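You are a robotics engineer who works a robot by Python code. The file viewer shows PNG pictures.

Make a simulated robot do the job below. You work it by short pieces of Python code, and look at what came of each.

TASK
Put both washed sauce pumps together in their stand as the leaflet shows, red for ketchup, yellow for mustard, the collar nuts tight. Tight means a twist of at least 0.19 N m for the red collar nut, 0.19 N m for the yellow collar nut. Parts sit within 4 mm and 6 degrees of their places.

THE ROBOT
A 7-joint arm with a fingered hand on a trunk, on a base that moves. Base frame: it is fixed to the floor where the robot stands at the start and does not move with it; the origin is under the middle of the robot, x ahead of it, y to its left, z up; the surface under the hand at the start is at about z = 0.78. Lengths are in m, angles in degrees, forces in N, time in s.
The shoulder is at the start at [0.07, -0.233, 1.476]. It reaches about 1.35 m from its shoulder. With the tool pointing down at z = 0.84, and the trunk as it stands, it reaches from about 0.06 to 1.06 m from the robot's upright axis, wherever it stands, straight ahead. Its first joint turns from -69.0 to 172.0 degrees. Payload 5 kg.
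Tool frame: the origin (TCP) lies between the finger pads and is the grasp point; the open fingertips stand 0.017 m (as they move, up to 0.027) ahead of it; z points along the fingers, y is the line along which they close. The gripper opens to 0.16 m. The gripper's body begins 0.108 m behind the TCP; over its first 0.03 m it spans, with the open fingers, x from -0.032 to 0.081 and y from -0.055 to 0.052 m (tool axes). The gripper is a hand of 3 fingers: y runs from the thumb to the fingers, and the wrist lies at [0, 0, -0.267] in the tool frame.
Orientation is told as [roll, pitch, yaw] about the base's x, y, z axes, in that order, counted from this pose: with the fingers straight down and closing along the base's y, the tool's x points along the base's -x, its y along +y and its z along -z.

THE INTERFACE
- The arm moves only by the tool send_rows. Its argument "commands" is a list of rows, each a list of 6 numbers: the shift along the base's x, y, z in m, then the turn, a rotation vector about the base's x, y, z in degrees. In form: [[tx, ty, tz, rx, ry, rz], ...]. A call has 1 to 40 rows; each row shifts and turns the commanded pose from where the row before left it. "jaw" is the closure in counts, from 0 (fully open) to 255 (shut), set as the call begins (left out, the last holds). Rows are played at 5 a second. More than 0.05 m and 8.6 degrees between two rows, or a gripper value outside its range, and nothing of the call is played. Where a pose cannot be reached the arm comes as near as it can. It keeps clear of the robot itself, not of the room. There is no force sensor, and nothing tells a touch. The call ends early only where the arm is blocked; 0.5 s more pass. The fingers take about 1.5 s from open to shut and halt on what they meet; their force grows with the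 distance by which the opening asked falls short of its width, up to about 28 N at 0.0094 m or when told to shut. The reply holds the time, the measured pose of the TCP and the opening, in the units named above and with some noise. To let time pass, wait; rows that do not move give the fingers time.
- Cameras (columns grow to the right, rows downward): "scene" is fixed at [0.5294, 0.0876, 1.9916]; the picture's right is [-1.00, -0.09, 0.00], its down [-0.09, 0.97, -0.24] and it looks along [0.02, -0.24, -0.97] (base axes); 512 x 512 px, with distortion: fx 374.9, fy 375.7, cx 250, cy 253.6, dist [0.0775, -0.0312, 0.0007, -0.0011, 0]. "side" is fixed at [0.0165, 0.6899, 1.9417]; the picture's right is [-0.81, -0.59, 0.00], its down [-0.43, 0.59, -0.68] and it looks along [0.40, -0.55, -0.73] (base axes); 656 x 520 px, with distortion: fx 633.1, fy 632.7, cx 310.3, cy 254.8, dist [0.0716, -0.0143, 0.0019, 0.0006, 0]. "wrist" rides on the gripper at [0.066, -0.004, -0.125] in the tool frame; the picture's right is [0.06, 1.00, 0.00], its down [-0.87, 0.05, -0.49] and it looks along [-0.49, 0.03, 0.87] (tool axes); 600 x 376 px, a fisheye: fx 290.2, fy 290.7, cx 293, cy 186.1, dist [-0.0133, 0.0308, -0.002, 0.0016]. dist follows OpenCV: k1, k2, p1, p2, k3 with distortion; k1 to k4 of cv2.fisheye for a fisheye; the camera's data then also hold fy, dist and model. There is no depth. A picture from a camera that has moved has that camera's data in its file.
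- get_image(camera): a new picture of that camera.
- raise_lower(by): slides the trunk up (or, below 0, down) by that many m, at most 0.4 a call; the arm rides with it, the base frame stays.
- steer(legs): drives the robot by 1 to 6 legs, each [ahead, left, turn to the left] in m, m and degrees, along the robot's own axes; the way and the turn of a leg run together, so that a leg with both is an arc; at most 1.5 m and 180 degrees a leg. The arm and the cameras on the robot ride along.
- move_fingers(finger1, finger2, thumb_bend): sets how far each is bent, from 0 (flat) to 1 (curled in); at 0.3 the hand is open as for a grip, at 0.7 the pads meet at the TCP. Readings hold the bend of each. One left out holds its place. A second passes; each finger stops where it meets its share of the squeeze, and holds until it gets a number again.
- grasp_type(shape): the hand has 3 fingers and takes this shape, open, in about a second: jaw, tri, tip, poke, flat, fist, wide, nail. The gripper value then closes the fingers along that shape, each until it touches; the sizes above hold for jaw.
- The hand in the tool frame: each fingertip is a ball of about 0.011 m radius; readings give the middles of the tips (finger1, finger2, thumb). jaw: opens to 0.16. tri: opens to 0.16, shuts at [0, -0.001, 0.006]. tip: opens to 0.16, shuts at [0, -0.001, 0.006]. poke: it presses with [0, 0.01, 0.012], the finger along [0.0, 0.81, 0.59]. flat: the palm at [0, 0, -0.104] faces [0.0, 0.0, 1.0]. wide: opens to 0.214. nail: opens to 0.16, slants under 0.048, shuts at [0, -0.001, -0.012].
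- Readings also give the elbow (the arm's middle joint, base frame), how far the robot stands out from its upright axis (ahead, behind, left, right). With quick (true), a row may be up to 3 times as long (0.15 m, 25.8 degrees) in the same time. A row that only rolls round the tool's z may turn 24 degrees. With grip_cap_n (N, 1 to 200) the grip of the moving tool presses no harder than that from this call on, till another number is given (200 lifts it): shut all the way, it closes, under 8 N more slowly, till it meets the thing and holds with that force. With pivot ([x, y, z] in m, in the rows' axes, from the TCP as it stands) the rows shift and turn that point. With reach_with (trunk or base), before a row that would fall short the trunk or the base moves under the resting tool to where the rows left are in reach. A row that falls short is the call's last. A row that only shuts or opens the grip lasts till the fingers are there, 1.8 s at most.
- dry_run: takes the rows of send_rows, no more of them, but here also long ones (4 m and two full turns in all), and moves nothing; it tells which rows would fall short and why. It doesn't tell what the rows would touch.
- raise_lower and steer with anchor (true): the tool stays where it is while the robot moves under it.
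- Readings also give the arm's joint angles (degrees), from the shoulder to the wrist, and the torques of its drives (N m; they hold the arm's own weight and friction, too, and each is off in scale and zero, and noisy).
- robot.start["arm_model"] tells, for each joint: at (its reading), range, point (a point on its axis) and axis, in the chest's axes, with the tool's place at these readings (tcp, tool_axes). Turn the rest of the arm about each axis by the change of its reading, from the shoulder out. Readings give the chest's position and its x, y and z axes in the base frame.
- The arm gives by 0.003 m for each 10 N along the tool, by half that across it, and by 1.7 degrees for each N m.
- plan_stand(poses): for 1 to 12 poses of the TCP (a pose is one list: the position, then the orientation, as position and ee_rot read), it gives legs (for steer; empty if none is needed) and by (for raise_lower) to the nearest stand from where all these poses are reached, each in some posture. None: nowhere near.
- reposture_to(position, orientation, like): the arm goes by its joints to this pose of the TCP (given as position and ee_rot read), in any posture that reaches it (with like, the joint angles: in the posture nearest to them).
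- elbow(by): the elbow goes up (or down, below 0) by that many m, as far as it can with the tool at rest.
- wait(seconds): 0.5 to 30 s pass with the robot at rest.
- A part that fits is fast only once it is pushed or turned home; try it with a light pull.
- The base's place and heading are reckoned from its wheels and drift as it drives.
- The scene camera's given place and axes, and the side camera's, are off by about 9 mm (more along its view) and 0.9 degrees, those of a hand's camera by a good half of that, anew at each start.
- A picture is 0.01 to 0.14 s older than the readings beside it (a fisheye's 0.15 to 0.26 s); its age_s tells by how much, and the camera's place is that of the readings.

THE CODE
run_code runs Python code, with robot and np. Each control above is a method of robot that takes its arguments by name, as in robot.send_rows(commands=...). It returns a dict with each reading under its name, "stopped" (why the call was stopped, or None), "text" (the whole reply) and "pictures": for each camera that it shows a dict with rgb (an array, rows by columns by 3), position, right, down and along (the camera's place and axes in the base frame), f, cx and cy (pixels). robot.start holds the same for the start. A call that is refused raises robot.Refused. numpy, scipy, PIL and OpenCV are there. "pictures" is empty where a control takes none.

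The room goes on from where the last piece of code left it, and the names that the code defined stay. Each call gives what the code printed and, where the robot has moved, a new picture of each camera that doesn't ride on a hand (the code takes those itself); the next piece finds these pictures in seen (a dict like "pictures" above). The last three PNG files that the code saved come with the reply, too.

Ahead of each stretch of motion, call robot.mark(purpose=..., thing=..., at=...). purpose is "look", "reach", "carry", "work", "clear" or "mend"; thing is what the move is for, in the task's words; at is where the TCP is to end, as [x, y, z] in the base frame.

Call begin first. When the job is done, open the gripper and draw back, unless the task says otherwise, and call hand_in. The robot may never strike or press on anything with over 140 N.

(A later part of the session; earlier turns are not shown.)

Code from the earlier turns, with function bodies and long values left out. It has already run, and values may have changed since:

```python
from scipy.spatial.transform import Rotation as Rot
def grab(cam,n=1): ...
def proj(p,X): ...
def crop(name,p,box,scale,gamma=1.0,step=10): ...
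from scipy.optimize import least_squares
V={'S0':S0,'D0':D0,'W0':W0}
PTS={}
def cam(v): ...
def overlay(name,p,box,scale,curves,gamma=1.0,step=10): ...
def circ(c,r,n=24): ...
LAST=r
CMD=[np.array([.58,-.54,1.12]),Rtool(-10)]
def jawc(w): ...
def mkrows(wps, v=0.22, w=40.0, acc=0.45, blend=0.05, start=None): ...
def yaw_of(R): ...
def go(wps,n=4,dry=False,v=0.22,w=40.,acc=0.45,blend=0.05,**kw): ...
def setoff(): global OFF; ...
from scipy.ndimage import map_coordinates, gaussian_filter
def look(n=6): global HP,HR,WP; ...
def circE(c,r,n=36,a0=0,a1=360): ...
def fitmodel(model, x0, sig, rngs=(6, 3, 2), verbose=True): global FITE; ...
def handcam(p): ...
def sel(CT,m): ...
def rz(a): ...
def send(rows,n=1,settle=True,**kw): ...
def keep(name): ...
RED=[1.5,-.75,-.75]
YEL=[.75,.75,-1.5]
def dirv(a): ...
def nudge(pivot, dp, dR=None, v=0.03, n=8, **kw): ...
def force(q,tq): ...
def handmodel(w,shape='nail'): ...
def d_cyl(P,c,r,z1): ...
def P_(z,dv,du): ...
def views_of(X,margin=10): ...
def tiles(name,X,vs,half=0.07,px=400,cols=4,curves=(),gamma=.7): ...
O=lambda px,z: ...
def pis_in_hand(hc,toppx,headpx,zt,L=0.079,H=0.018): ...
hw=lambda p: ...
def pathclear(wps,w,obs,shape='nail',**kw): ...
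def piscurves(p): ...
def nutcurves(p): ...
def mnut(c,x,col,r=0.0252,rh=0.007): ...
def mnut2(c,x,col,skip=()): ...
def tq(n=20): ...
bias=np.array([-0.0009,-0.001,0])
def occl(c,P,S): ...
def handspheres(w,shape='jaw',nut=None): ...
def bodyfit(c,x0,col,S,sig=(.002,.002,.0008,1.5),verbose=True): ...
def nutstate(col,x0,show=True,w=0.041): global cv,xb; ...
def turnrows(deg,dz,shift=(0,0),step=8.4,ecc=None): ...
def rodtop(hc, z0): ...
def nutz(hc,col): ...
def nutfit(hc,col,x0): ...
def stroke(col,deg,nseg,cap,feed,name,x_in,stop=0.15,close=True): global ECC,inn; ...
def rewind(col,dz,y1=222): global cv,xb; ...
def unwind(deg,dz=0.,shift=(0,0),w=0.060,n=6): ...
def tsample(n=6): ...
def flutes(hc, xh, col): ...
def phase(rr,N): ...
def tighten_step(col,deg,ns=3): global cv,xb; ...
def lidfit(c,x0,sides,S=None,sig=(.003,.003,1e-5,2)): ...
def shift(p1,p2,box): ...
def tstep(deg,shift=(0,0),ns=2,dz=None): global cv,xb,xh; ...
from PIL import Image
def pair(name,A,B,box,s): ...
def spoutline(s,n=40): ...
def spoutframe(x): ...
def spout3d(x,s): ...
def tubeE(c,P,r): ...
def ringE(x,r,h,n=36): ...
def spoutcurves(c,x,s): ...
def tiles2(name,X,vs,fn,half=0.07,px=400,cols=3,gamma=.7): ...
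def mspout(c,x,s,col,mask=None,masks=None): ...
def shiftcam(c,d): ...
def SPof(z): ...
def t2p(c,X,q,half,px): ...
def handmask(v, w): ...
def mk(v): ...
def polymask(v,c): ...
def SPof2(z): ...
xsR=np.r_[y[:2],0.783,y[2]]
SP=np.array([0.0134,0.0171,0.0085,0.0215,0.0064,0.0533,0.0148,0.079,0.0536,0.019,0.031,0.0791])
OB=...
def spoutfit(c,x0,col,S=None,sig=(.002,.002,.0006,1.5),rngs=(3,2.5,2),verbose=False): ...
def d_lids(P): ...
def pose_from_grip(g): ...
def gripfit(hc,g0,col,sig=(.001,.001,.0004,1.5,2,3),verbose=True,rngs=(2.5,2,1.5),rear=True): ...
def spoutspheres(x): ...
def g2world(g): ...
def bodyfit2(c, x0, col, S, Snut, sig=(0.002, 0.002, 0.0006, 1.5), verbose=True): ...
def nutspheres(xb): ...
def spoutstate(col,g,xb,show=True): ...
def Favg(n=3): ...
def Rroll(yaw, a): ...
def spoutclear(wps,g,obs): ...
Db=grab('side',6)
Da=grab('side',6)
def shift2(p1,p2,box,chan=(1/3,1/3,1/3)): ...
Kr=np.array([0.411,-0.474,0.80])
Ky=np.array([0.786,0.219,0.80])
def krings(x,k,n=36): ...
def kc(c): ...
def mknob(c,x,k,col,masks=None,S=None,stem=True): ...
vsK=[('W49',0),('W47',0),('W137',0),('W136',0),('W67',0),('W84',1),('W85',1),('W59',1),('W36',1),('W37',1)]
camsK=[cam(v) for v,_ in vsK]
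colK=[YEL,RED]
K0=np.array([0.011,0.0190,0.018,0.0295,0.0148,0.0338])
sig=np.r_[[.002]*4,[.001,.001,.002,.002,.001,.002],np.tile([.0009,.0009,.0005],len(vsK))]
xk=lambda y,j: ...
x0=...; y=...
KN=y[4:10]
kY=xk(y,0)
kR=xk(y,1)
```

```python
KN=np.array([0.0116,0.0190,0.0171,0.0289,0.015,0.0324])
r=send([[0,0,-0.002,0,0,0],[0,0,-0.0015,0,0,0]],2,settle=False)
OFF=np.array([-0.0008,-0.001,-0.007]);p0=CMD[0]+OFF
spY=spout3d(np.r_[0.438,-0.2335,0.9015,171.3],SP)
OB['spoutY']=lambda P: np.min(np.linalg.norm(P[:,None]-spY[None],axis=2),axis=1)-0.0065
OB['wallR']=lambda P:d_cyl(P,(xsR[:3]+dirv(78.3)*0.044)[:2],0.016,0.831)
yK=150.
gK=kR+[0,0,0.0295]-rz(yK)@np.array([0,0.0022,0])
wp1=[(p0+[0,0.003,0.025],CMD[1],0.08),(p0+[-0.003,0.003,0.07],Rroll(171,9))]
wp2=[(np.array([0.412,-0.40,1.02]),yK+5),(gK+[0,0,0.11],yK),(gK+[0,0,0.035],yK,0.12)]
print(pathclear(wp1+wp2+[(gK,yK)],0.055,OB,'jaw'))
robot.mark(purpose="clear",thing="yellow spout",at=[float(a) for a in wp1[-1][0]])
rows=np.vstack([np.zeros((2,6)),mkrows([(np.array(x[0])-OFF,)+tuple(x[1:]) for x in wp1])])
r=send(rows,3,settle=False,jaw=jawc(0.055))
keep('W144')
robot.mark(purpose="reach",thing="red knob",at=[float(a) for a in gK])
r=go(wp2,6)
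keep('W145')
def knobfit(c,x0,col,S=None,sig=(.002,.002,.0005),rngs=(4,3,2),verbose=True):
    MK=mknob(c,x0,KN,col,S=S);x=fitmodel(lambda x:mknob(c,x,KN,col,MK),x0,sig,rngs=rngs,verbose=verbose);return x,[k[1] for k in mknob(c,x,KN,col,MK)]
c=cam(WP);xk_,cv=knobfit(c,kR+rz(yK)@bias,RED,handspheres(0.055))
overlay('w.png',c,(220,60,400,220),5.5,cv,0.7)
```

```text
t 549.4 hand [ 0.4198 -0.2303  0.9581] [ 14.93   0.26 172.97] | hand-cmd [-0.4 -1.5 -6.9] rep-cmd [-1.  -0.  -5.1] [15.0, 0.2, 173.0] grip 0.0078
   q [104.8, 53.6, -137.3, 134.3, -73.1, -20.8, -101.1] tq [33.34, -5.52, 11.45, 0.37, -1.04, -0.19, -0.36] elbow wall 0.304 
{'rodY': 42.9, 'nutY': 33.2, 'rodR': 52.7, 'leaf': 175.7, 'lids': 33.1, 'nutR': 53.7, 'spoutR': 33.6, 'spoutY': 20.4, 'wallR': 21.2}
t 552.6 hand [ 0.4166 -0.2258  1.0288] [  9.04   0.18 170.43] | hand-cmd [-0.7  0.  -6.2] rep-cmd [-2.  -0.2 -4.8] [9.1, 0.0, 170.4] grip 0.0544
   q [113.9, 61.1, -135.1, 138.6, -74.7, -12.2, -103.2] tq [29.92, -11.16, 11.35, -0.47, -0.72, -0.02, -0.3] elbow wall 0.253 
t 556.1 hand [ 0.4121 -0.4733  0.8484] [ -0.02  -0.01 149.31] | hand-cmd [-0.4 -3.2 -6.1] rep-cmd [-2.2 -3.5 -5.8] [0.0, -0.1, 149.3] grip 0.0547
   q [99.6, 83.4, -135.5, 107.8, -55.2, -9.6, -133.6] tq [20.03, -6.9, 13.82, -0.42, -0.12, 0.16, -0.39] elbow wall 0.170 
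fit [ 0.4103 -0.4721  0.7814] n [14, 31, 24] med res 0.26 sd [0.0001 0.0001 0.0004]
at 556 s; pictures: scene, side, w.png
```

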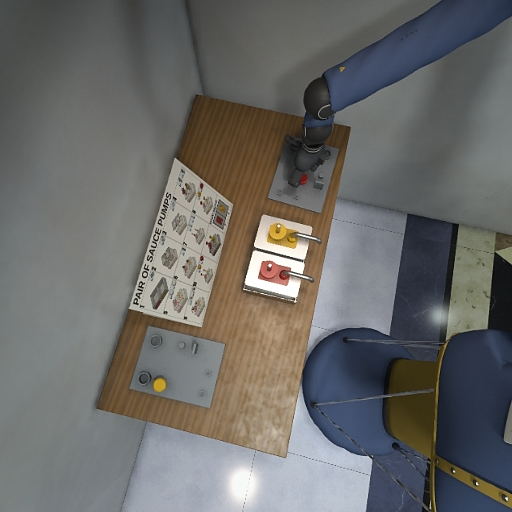

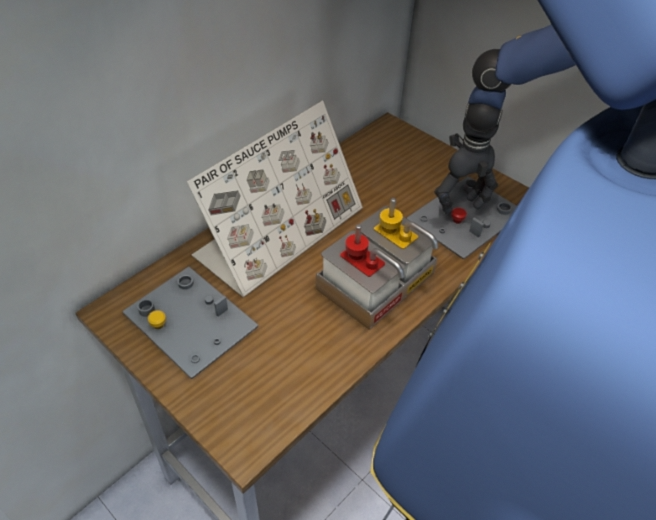

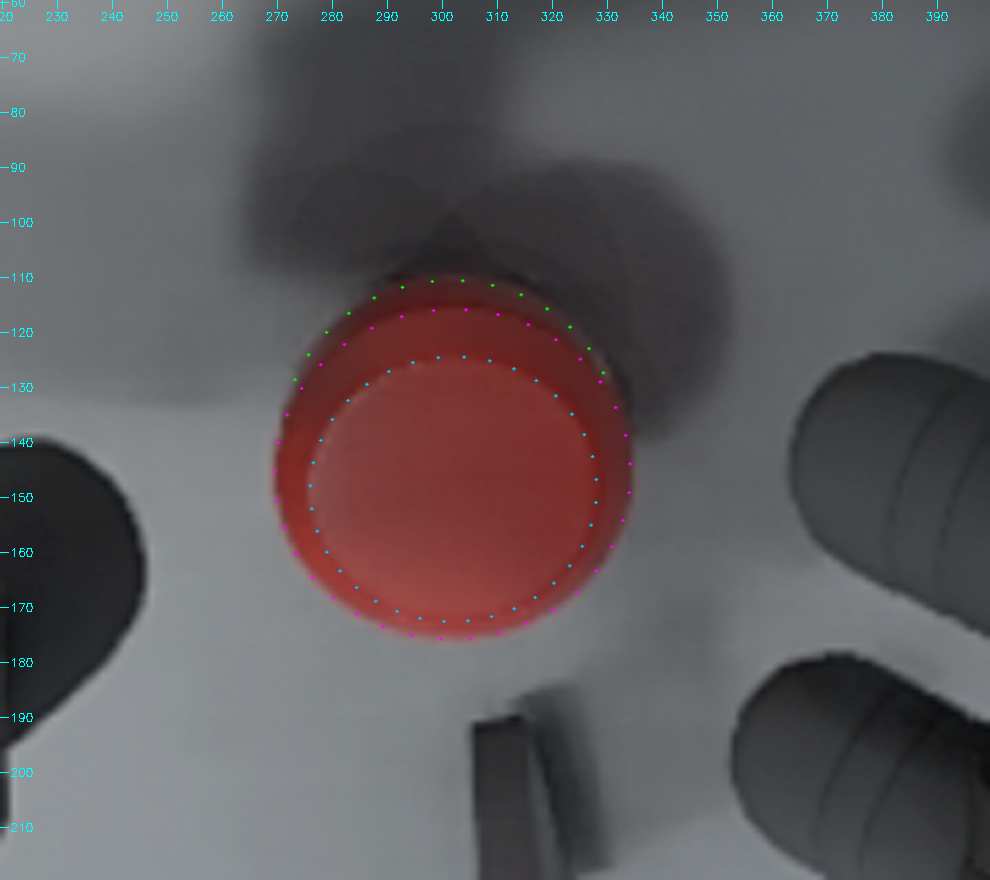

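```python
kt=np.r_[xk_[:2],0.783]-rz(yK)@bias-dirv(yK)*0.0003
gK=kt+[0,0,0.0298]-rz(yK)@np.array([0,0.0022,0])
setoff()
r=go([(gK,yK)],6,v=0.06)
keep('W146')
hc=handcam(WP)
ShK=lambda w: (lambda S: np.c_[S[:,:3]*[-1,1,-1],S[:,3]])(handmodel(w,'jaw')[handmodel(w,'jaw')[:,2]>-0.1])
kin,cv=knobfit(hc,rz(-yaw_of(HR))@(kt-HP)+bias,RED,ShK(0.055),sig=(.002,.002,.001));print(kin*1000)
overlay('w.png',hc,(220,80,400,240),5.5,cv,0.7)
```

```text
t 557.8 hand [ 0.4094 -0.47    0.8134] [ -0.02  -0.12 149.42] | hand-cmd [-1.3 -2.4 -5.5] rep-cmd [-1.5 -0.7 -4.3] [0.0, -0.1, 149.3] grip 0.0547
   q [92.2, 81.6, -132.1, 106.1, -51.2, -10.2, -133.9] tq [21.27, -1.82, 14.03, -1.29, -0.11, 0.07, -0.3] elbow wall 0.175 
fit [-0.0027  0.0019 -0.0307] n [12, 34, 26] med res 0.30 sd [0.0001 0.     0.0003]
[ -2.6721   1.8949 -30.7133]
at 558 s; pictures: scene, side, w.png
```

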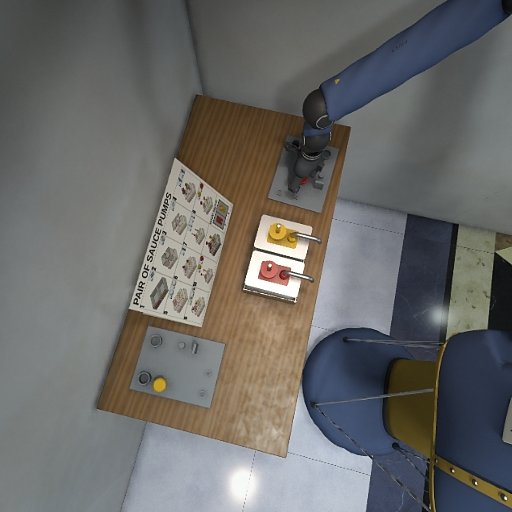

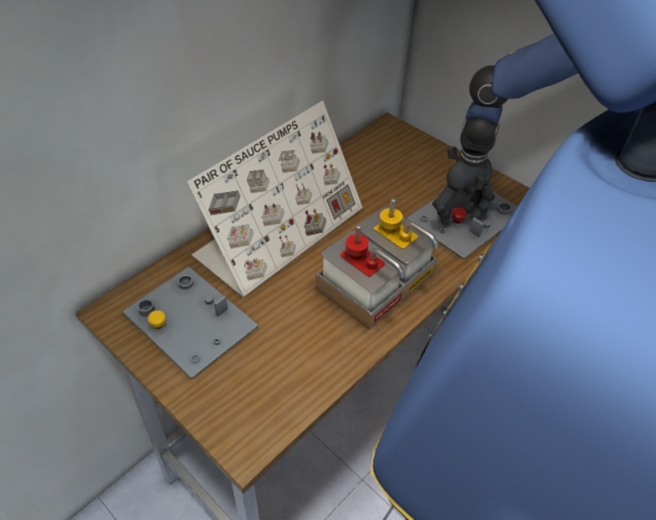

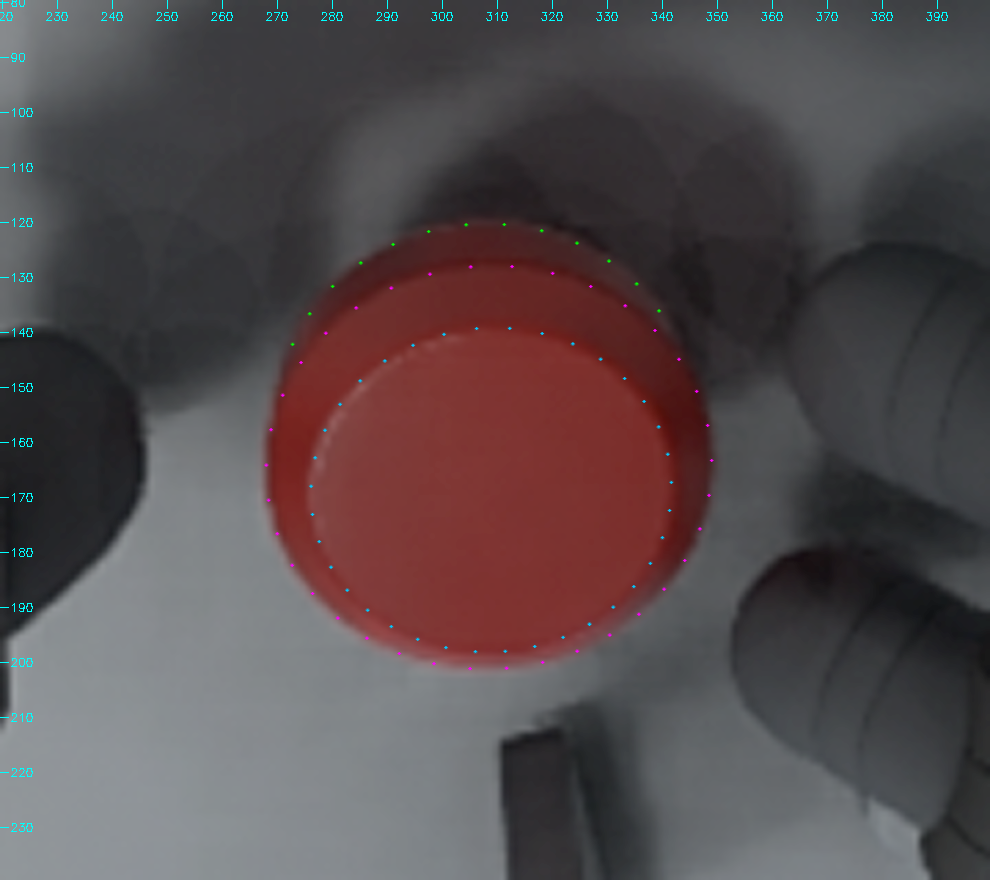

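```python
d=rz(yK)@np.array([-0.0016,0.0004,-0.0012])
r=send([np.r_[d,0,0,0]],1,settle=False)
r=send([[0]*6],6,jaw=255,grip_cap_n=28)
print(np.array(LAST['fingertips'])*1000)
keep('W147')
hc=handcam(WP);kin,cv=knobfit(hc,np.array([-0.001,0.0014,-0.0297]),RED,ShK(0.031),sig=(.002,.002,.001));print(kin*1000)
overlay('w.png',hc,(220,80,400,240),5.5,cv,0.7)
# rod tops from the last pictures over each pump
def rodtop(v,x0,z0=0.991):
    c=cam(v) if isinstance(v,str) else v
    def model(x): return [(c,*circE(x,0.0043,24),dict(pol=0,minmag=2)),(c,*circE(x-[0,0,0.0015],0.0058,24),dict(pol=0,minmag=2))]
    x=fitmodel(model,np.r_[x0,z0],[.002,.002,.001],rngs=(5,3,2),verbose=False);return x,[k[1] for k in model(x)]
ims=[]
for v,x0_ in [('W127',(0.4974,-0.1267)),('W128',(0.4983,-0.1265)),('W138',(0.4825,-0.2404)),('W139',(0.4833,-0.2412))]:
    x,cvr=rodtop(v,x0_);print(v,x,(x[:2]-x0_)*1000);u=proj(cam(v),x)[0].astype(int);ims.append(overlay(None,cam(v),(u[0]-25,max(u[1]-25,0),u[0]+25,max(u[1]-25,0)+50),7,cvr,0.8))
Image.fromarray(np.hstack(ims)).save('a.png')
```

```text
t 558.3 hand [ 0.4108 -0.4706  0.8096] [  0.    -0.04 149.32] | hand-cmd [-1.1 -1.9 -8.1] rep-cmd [-0.5 -1.4 -4.9] [0.0, -0.2, 149.3] grip 0.0547
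   q [87.0, 81.6, -126.8, 105.3, -51.5, -10.4, -134.4] tq [21.06, 3.42, 13.48, -0.58, -0.17, 0.01, -0.37] elbow wall 0.174 
t 560.5 hand [ 0.4106 -0.4706  0.8098] [ -0.01   0.01 149.33] | hand-cmd [-1.3 -1.9 -7.9] rep-cmd [-0.7 -1.3 -4.7] [0.0, -0.1, 149.3] grip 0.0276
   q [87.0, 81.6, -126.8, 105.3, -51.4, -10.5, -134.4] tq [20.15, 1.92, 13.7, -0.64, -0.03, 0.1, -0.44] elbow wall 0.174 
[[ 14.6  24.5   5.7]
 [-14.8  21.8   5.6]
 [  0.1 -24.9   4.6]]
fit [-0.0009  0.0022 -0.0273] n [12, 32, 18] med res 0.30 sd [0.0001 0.     0.0003]
[ -0.9312   2.2227 -27.314 ]
W127 [ 0.4963 -0.1279  0.964 ] [-1.1025 -1.1914]
W128 [ 0.4983 -0.1259  0.9916] [0.0416 0.5937]
W138 [ 0.4828 -0.2394  0.9938] [0.3136 1.0014]
W139 [ 0.4839 -0.2405  0.9916] [0.5589 0.6671]
at 561 s; pictures: scene, side, w.png, a.png
```

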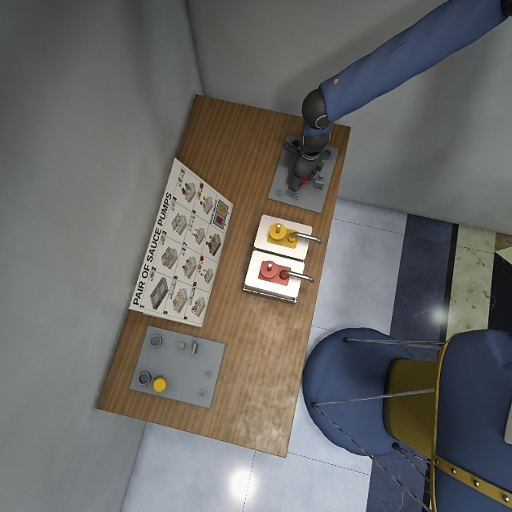

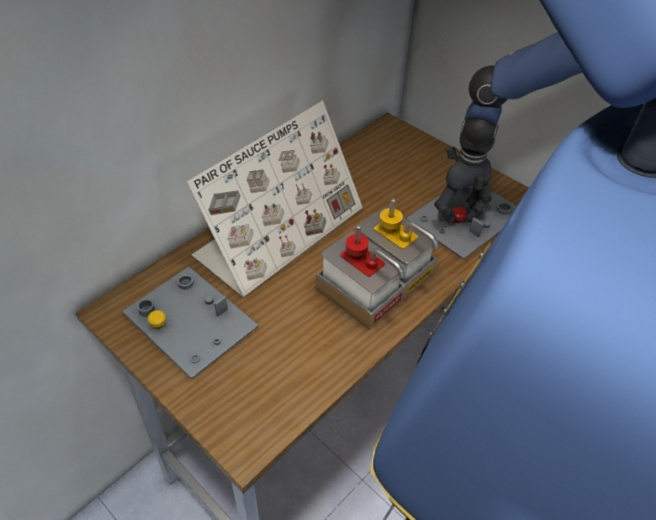

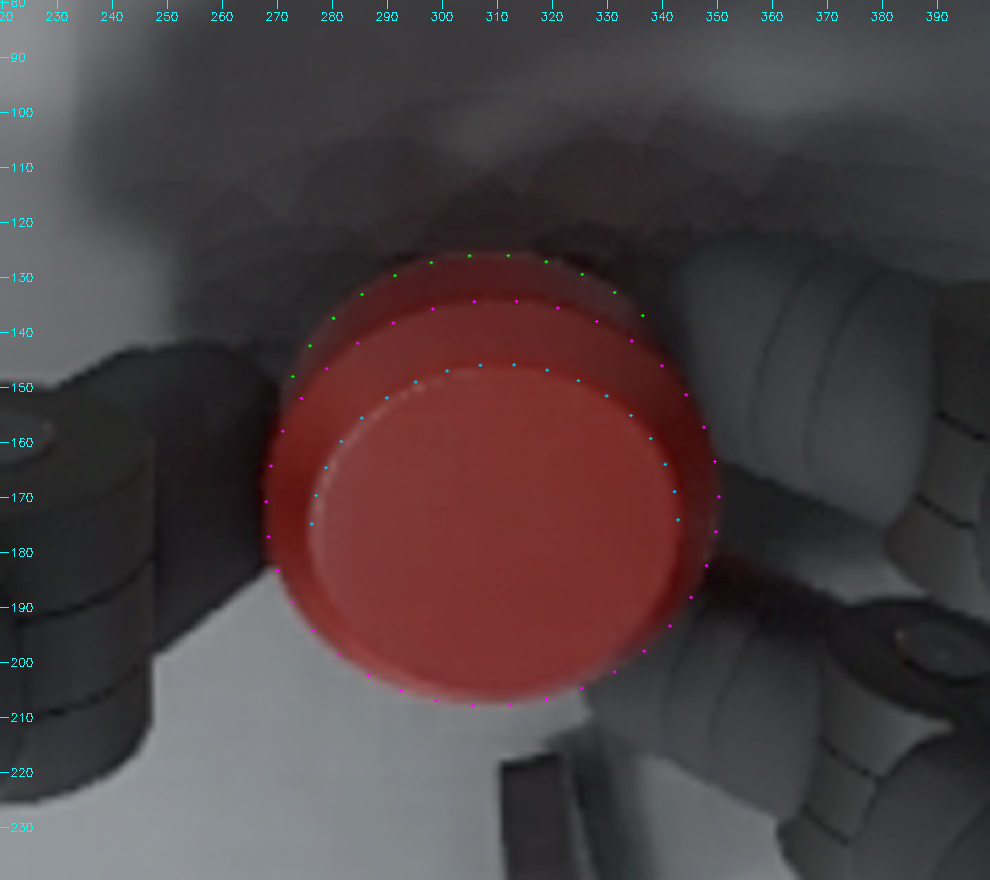

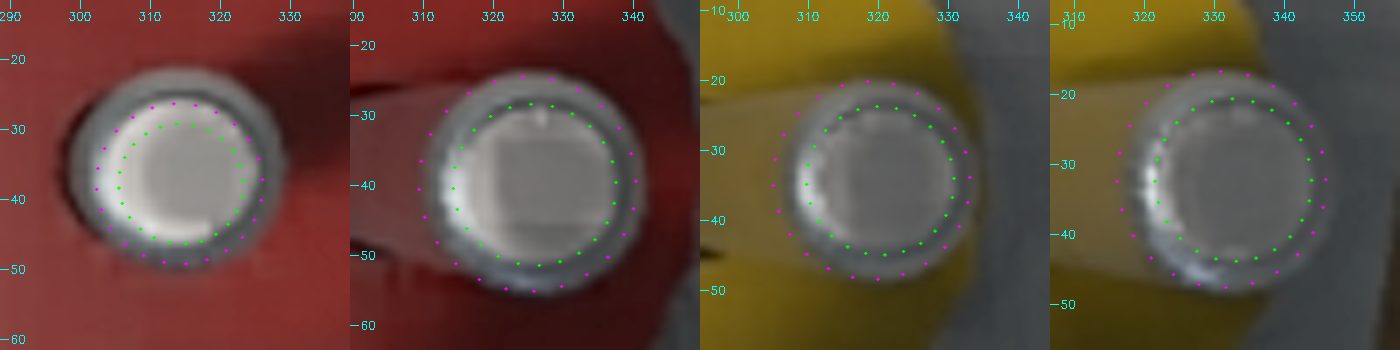

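```python
yP=170.
rodR=np.array([0.4985,-0.1277,0.9915]);kint=kin-bias
hov=rodR+[0,0,0.010]-rz(yP)@kint
setoff();OFF=np.array([-0.0003,-0.001,OFF[2]+0.001]);p0=CMD[0]+OFF
wps=[(p0+[0,0,0.04],CMD[1],0.09),(np.array([0.44,-0.385,1.065]),158),(np.array([0.492,-0.16,1.068]),yP),(hov+[0,0,0.018],yP,0.12),(hov,yP,0.06)]
def knobclear(wps,kin,obs):
    rows=mkrows([(np.array(x[0],float)-OFF,)+tuple(x[1:]) for x in wps]);p=CMD[0].copy();R=CMD[1].copy();out={}
    S=np.vstack([np.c_[circ(kin+[0,0,0.002],0.0096,12),np.full(12,0.002)],np.c_[circ(kin+[0,0,0.019],0.017,16),np.full(16,0.002)],np.r_[kin+[0,0,0.002],0.002][None]])
    for r_ in rows:
        for k in range(2):
            p=p+r_[:3]/2;R=Rot.from_rotvec(np.radians(r_[3:]/2)).as_matrix()@R;P=p+OFF+S[:,:3]@(R@np.diag([-1,1,-1.])).T
            for n,f in obs.items(): out[n]=min(out.get(n,1e9),round(float((f(P)-S[:,3]).min()*1000),1))
    return out
print(hov,pathclear(wps,0.028,OB,'jaw'),knobclear(wps,kint,OB))
robot.mark(purpose="carry",thing="red knob",at=[float(a) for a in hov-[0,0,0.026]])
r=go(wps,6)
keep('W148')
hc=handcam(WP);kin2,cv=knobfit(hc,np.r_[kin,0,0],RED,ShK(0.028),sig=(.001,.001,.001,2,2));print(kin2)
hc0=handcam(V['W147']);kin0,_=knobfit(hc0,np.r_[kin,0,0],RED,ShK(0.028),sig=(.001,.001,.001,2,2));print(kin0)
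c=cam(WP);xb=np.r_[rodR[:2],0.932,171.1]+np.r_[rz(yP)@bias,0]
A=overlay(None,hc,(240,40,380,230),5,cv,0.6);B=overlay(None,c,(240,40,380,230),5,[circ(xb[:3]+[0,0,0.0068],0.025,48),circ(xb[:3]+[0,0,0.0068],0.0062)],0.6);Image.fromarray(np.hstack([A,B])).save('w.png')
```

```text
[ 0.499  -0.1245  1.0288] {'rodY': 57.7, 'nutY': 95.9, 'rodR': 25.8, 'leaf': 177.2, 'lids': 92.3, 'nutR': 71.8, 'spoutR': 65.6, 'spoutY': 94.1, 'wallR': 15.9} {'rodY': 47.6, 'nutY': 99.3, 'rodR': 9.5, 'leaf': 185.8, 'lids': 99.5, 'nutR': 61.5, 'spoutR': 59.0, 'spoutY': 86.3, 'wallR': 24.4}
t 565.2 hand [ 0.4989 -0.1253  1.029 ] [ -0.2    0.22 169.38] | hand-cmd [-0.4 -1.8 -6.7] rep-cmd [-0.7 -0.8 -4.6] [-0.1, 0.1, 169.3] grip 0.0275
   q [103.9, 55.2, -119.8, 132.3, -71.2, -6.6, -100.7] tq [35.42, -5.1, 13.34, -1.72, -0.12, 0.11, -0.35] elbow wall 0.297 
fit [-0.0007  0.0019 -0.0271 -1.6153 -0.3995] n [11, 29, 18] med res 0.29 sd [0.0003 0.0002 0.0003 0.4967 0.5033]
[-0.0007  0.0019 -0.0271 -1.6153 -0.3995]
fit [-0.0024  0.0021 -0.0264  2.0838 -0.0682] n [12, 32, 18] med res 0.10 sd [0.0002 0.0002 0.0003 0.2818 0.3374]
[-0.0024  0.0021 -0.0264  2.0838 -0.0682]
at 565 s; pictures: scene, side, w.png
```

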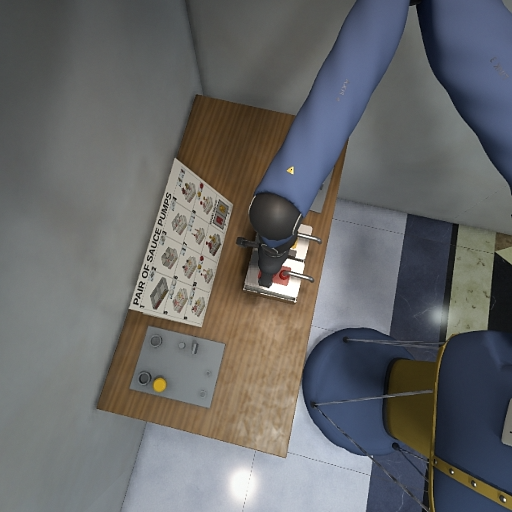

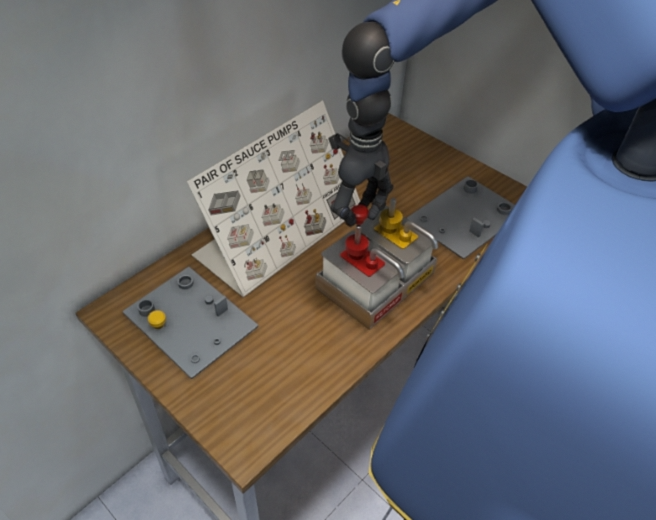

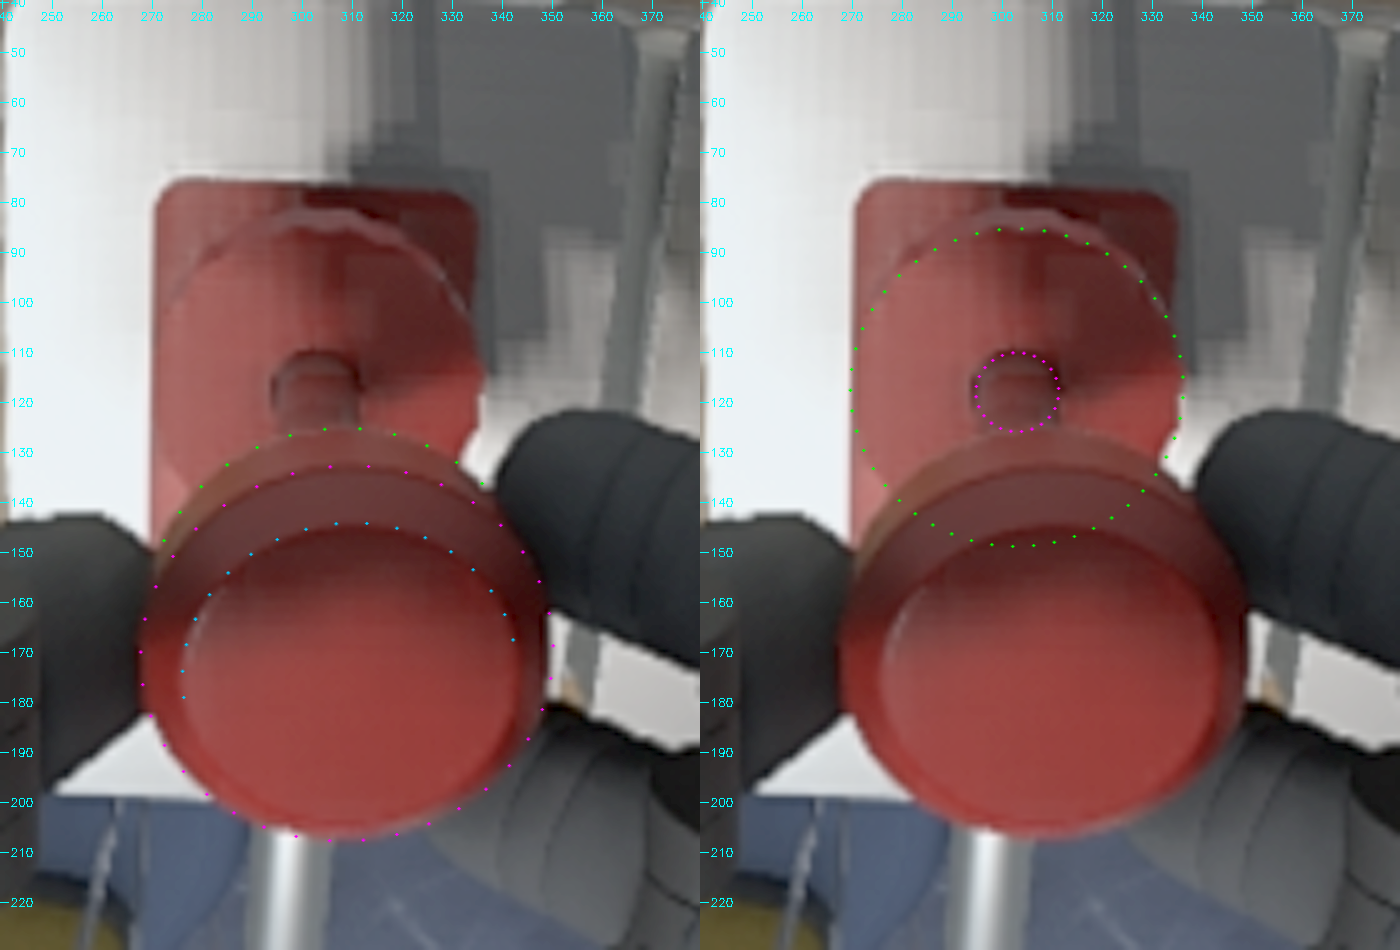

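```python
hcs=[handcam(V[v]) for v in ('W146','W147')]+[handcam(WP)]
x0=np.r_[KN[1:],-0.0027,0.0019,-0.0307,-0.0009,0.0022,-0.0273];sig=np.r_[0.00005,.001,.0002,.0005,.001,[.001,.001,.0005]*2]
MK=[mknob(h,x0[5+3*i:8+3*i],KN,RED,S=ShK(w)) for i,(h,w) in enumerate(zip(hcs[:2],(0.055,0.028)))]
def model(y):
    out=[]
    for i in range(2): out+=mknob(hcs[i],y[5+3*i:8+3*i],np.r_[KN[0],y[:5]],RED,MK[i])
    return out
y=fitmodel(model,x0,sig,rngs=(3,2,1.5));KN2=np.r_[KN[0],y[:5]];print(KN2*1000)
KNold=KN.copy();KN=KN2
for h in hcs[1:]:
    k_,cv=knobfit(h,np.r_[y[8:11],0,0],RED,ShK(0.028),sig=(.001,.001,.001,3,3),rngs=(2.5,2,1.5))
A=crop(None,hcs[1],(255,112,365,215),7,0.55,10);B=overlay(None,hcs[2],(255,112,365,215),7,cv,0.55);Image.fromarray(np.hstack([A,B])).save('w.png')
for h in hcs[1:]:
    g_=gaussian_filter(h['rgb'].astype(float),(0.5,0.5,0))[:,305:313].mean(1)
    print(np.round(np.diff(g_[120:150,0]),0));print(np.round(np.diff(g_[200:212]@np.array(RED)),0))
```

```text
fit [ 0.019   0.0155  0.0288  0.0151  0.033  -0.0026  0.0018 -0.0309 -0.0008  0.0021 -0.0275] n [12, 32, 24, 12, 31, 18] med res 0.20 sd [0.0001 0.0004 0.0002 0.0001 0.0003 0.0002 0.0001 0.0004 0.0002 0.0001 0.0004]
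[11.6    18.9589 15.4595 28.841  15.082  33.0203]
fit [-0.0009  0.002  -0.0276  0.2689 -0.2844] n [12, 31, 18] med res 0.20 sd [0.0002 0.0002 0.0003 0.3024 0.4128]
fit [-0.0004  0.0021 -0.0272 -2.1437 -0.0423] n [10, 31, 18] med res 0.28 sd [0.0003 0.0002 0.0003 0.4276 0.4854]
[ 1.  2.  0.  2.  7. 12.  3.  2.  1.  0.  1.  1.  2.  6.  8.  3.  1.  0.  0.  0.  1.  1.  2.  2.  4.  4.  7.  1. -1.]
[ -0.   0.   0.  -1.  -6. -14. -26. -31. -21.  -8.  -2.]
[ 1.  1.  2.  6.  9.  3.  2.  1.  0. -0.  0. -6. -9. -5.  1. -0. -0. -0. -0. -0. -0.  0. -0. -4. -8. -6. -2.  0.  1.]
[ -1.  -0.   1.  -0.  -7. -19. -35. -40. -27. -11.  -2.]
at 565 s; pictures: w.png
```

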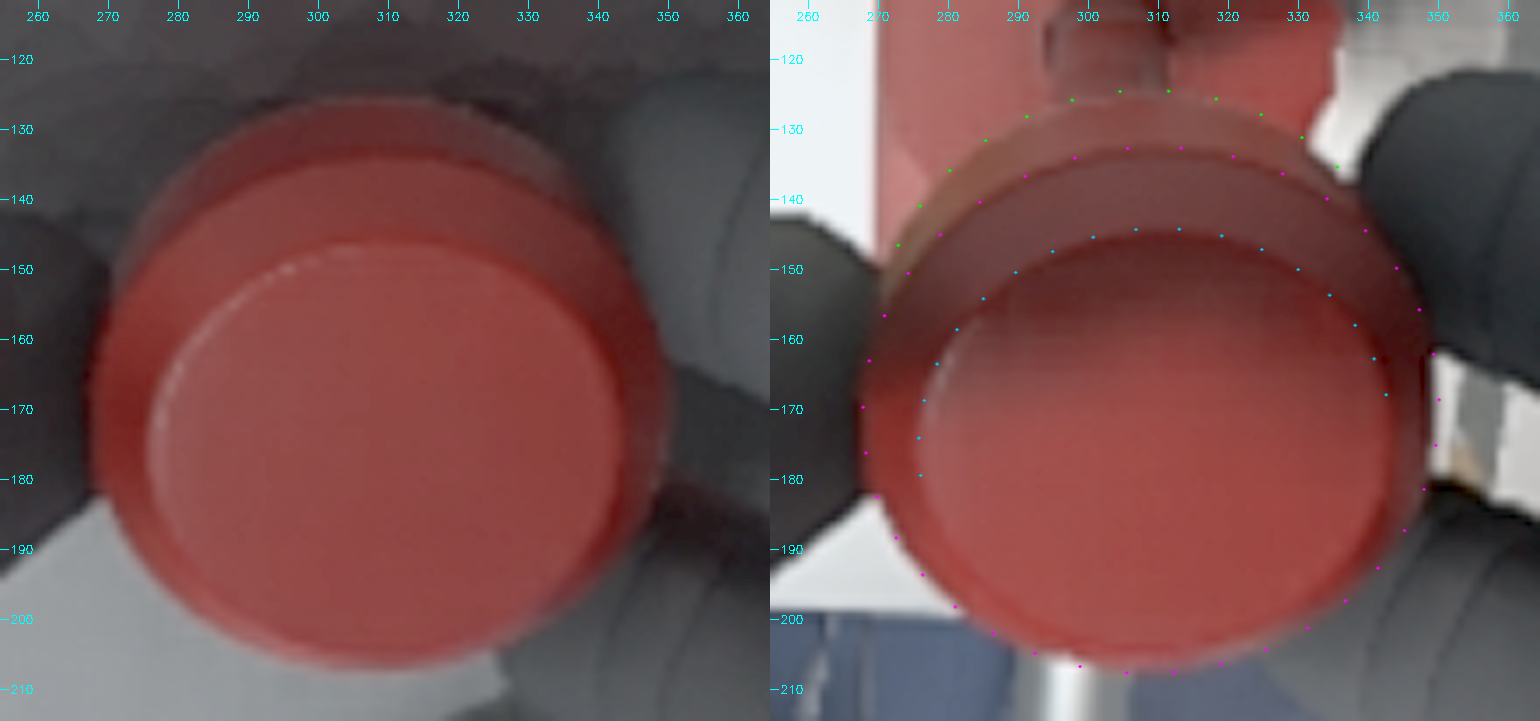

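```python
def knobspheres(kw):
    return np.vstack([np.c_[circ(kw+[0,0,h],0.015,20),np.full(20,0.0045)] for h in (0.019,0.027)]+[np.r_[kw+[0,0,0.022],0.013][None]])
def knobstate(col,kin,xb,show=True,tilt=(-1.3,0),spoutx=None):
    hc=handcam(WP);MK=mknob(hc,np.r_[kin,tilt],KN,col,S=ShK(0.028))
    kin=fitmodel(lambda x:mknob(hc,np.r_[x,tilt],KN,col,MK),kin,(.001,.001,.0005),rngs=(2.5,2,1.5),verbose=False);cvk=[k[1] for k in mknob(hc,np.r_[kin,tilt],KN,col,MK)]
    Rh=HR@np.diag([-1,1,-1.]);kw=HP+Rh@kin;c=cam(WP)
    rod=np.c_[np.linspace(xb[:3]+[0,0,0.012],np.r_[xb[:2],0.99],8),np.full(8,0.006)]
    ol=np.r_[xb[:2],0.9015]+0.0458*dirv(xb[3])
    S=np.vstack([handspheres(0.028,'jaw'),knobspheres(kw),rod,spoutspheres(np.r_[ol,xb[3]])]);xb,cv=bodyfit2(c,xb,col,S,nutspheres(xb),verbose=False)
    d=np.r_[xb[:2],xb[2]+0.0595]-kw
    q=np.array(LAST['joint angles']);T=np.array(LAST['joint torques']);F=force(q,T)
    print('   knob in hand',(kin*1000).round(1),'world',kw.round(4),'body',xb.round(4),'rod rest top - knob bottom (hand axes)',(rz(-yaw_of(HR))@d*1000).round(1),'F',F.round(1))
    if show:
        rodl=np.vstack([tubeE(c,np.linspace(xb[:3]+[0,0,0.007],np.r_[xb[:2],0.99],12),0.0058)[0]])
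        A=overlay(None,c,(245,55,375,215),6,cv+[rodl],0.6);B=overlay(None,hc,(245,55,375,215),6,cvk,0.6);Image.fromarray(np.hstack([A,B])).save('w.png')
    return kin,kw,xb,d,F
kin,kw,xb,d,F=knobstate(RED,np.array([-0.0007,0.0021,-0.0273]),xb)
dR=Rot.from_rotvec(rz(yaw_of(HR))@np.array([0,np.radians(1.3),0])).as_matrix()
r=nudge(kw,d+[0,0,0.003],dR,v=0.03)
keep('W149')
kin,kw,xb,d,F=knobstate(RED,kin,xb)
```

```text
knob in hand [ -1.    2.1 -27.1] world [ 0.4996 -0.1275  1.002 ] body [  0.4998  -0.1268   0.9319 171.1441] rod rest top - knob bottom (hand axes) [  0.   -0.8 -10.6] F [-0.1  0.   1.7]
t 566.6 hand [ 0.4997 -0.124   1.0209] [  0.02   1.27 169.33] | hand-cmd [ 0.9 -1.3 -7.2] rep-cmd [ 0.5 -1.4 -5.4] [0.2, 1.0, 169.3] grip 0.0275
   q [103.0, 55.0, -120.0, 132.6, -70.8, -8.7, -100.4] tq [33.66, -5.0, 13.29, -1.55, -0.06, 0.21, -0.23] elbow wall 0.297 
   knob in hand [ -0.9   2.1 -27.1] world [ 0.5008 -0.1263  0.9938] body [  0.5006  -0.1263   0.9319 171.0652] rod rest top - knob bottom (hand axes) [ 0.2  0.1 -2.3] F [ 0.3 -0.4  3.4]
at 567 s; pictures: scene, side, w.png
```

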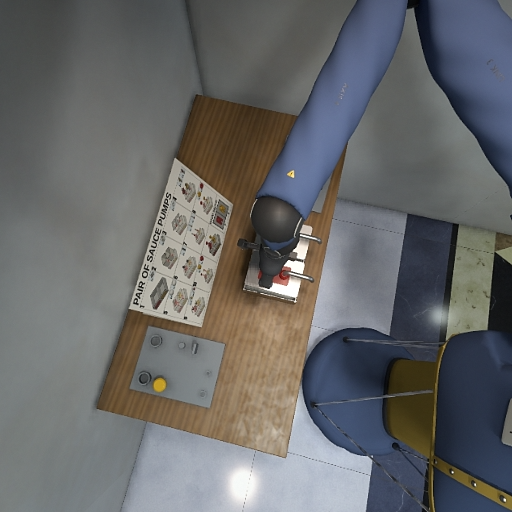

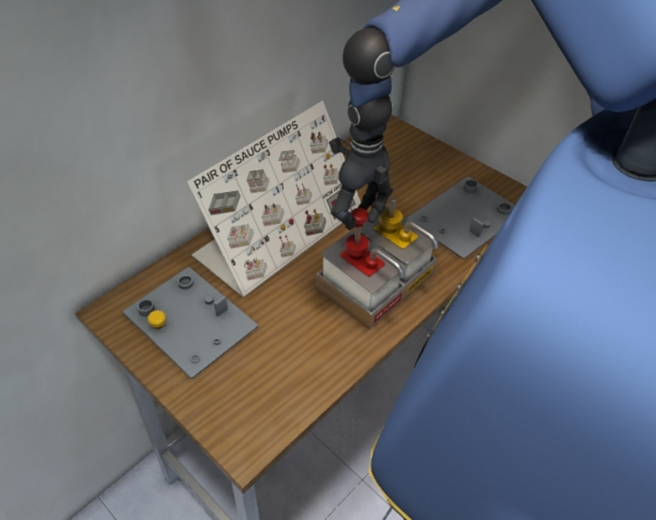

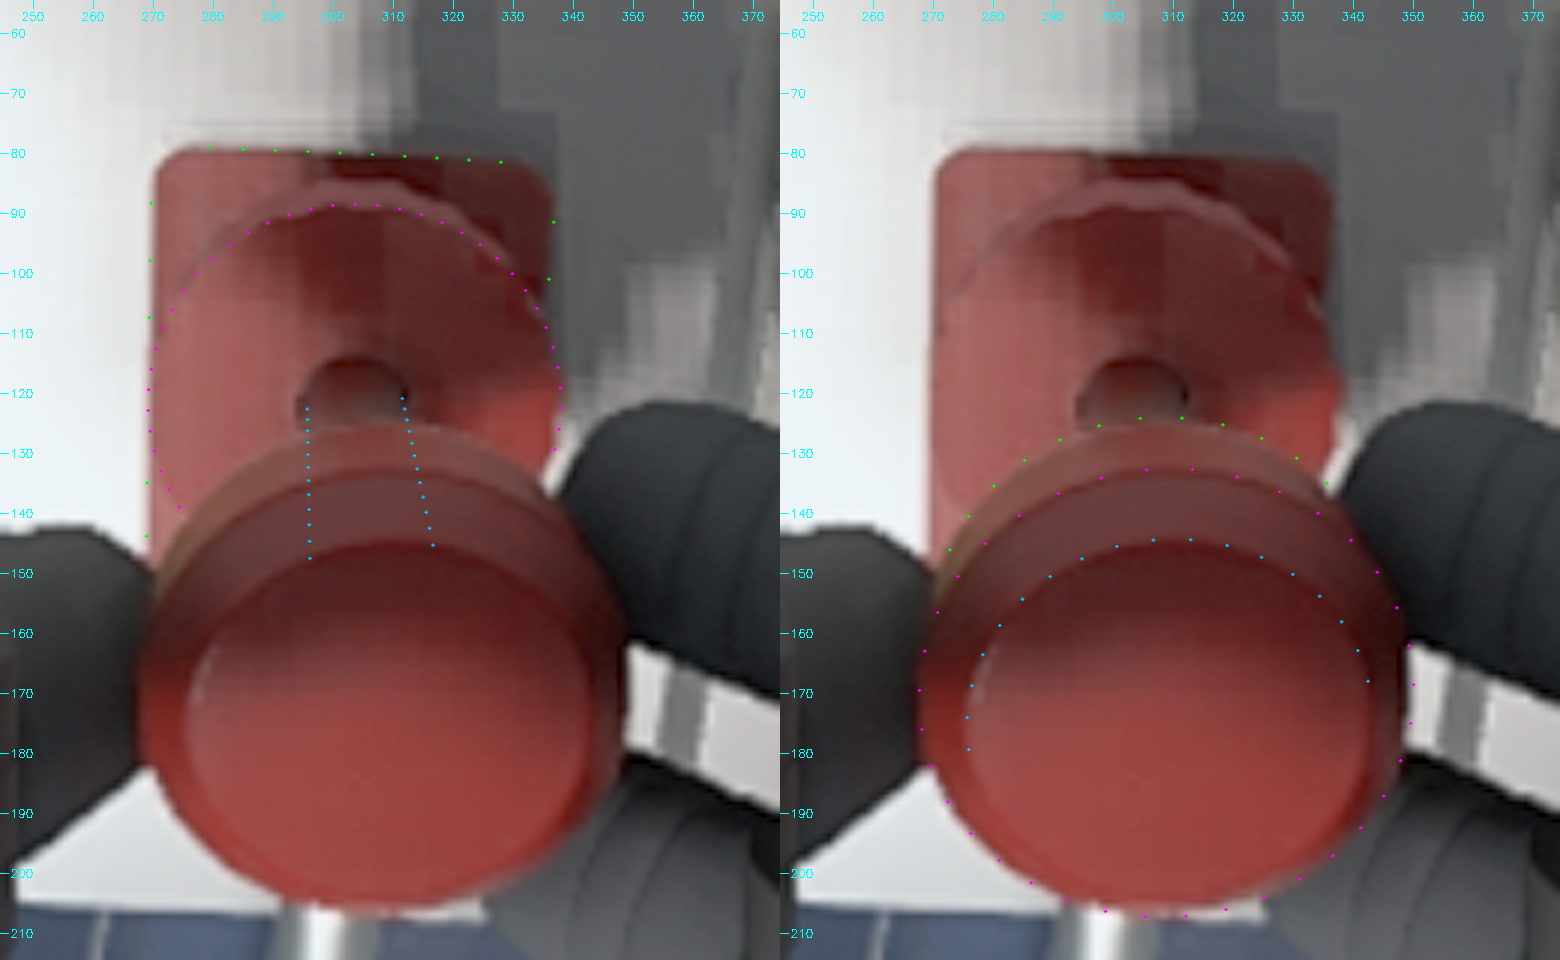

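```python
r=send([[0,0.0003,-0.002,0,0,0],[0,0,-0.003,0,0,0],[0,0,-0.004,0,0,0],[0,0,-0.004,0,0,0],[0,0,-0.003,0,0,0]],6)
keep('W150')
kin,kw,xb,d,F=knobstate(RED,kin,xb)
D=grab('side',6);crop('a.png',cam(D),(325,185,405,275),10,0.7,10);pass
```

```text
t 568.6 hand [ 0.5002 -0.124   1.0054] [ -0.01   1.25 169.3 ] | hand-cmd [ 1.4 -1.6 -6.7] rep-cmd [-0.5 -0.  -6.9] [0.2, 1.0, 169.3] grip 0.0275
   q [101.3, 54.7, -120.3, 131.7, -69.9, -10.2, -101.0] tq [34.84, -4.83, 12.8, -0.52, 0.03, -0.07, -0.36] elbow wall 0.300 
   knob in hand [ -1.    2.1 -27.1] world [ 0.5013 -0.1263  0.9784] body [  0.5007  -0.1267   0.9325 171.4683] rod rest top - knob bottom (hand axes) [ 0.6  0.6 13.6] F [-0.5 -0.4  3. ]
at 569 s; pictures: scene, side, w.png, a.png
```

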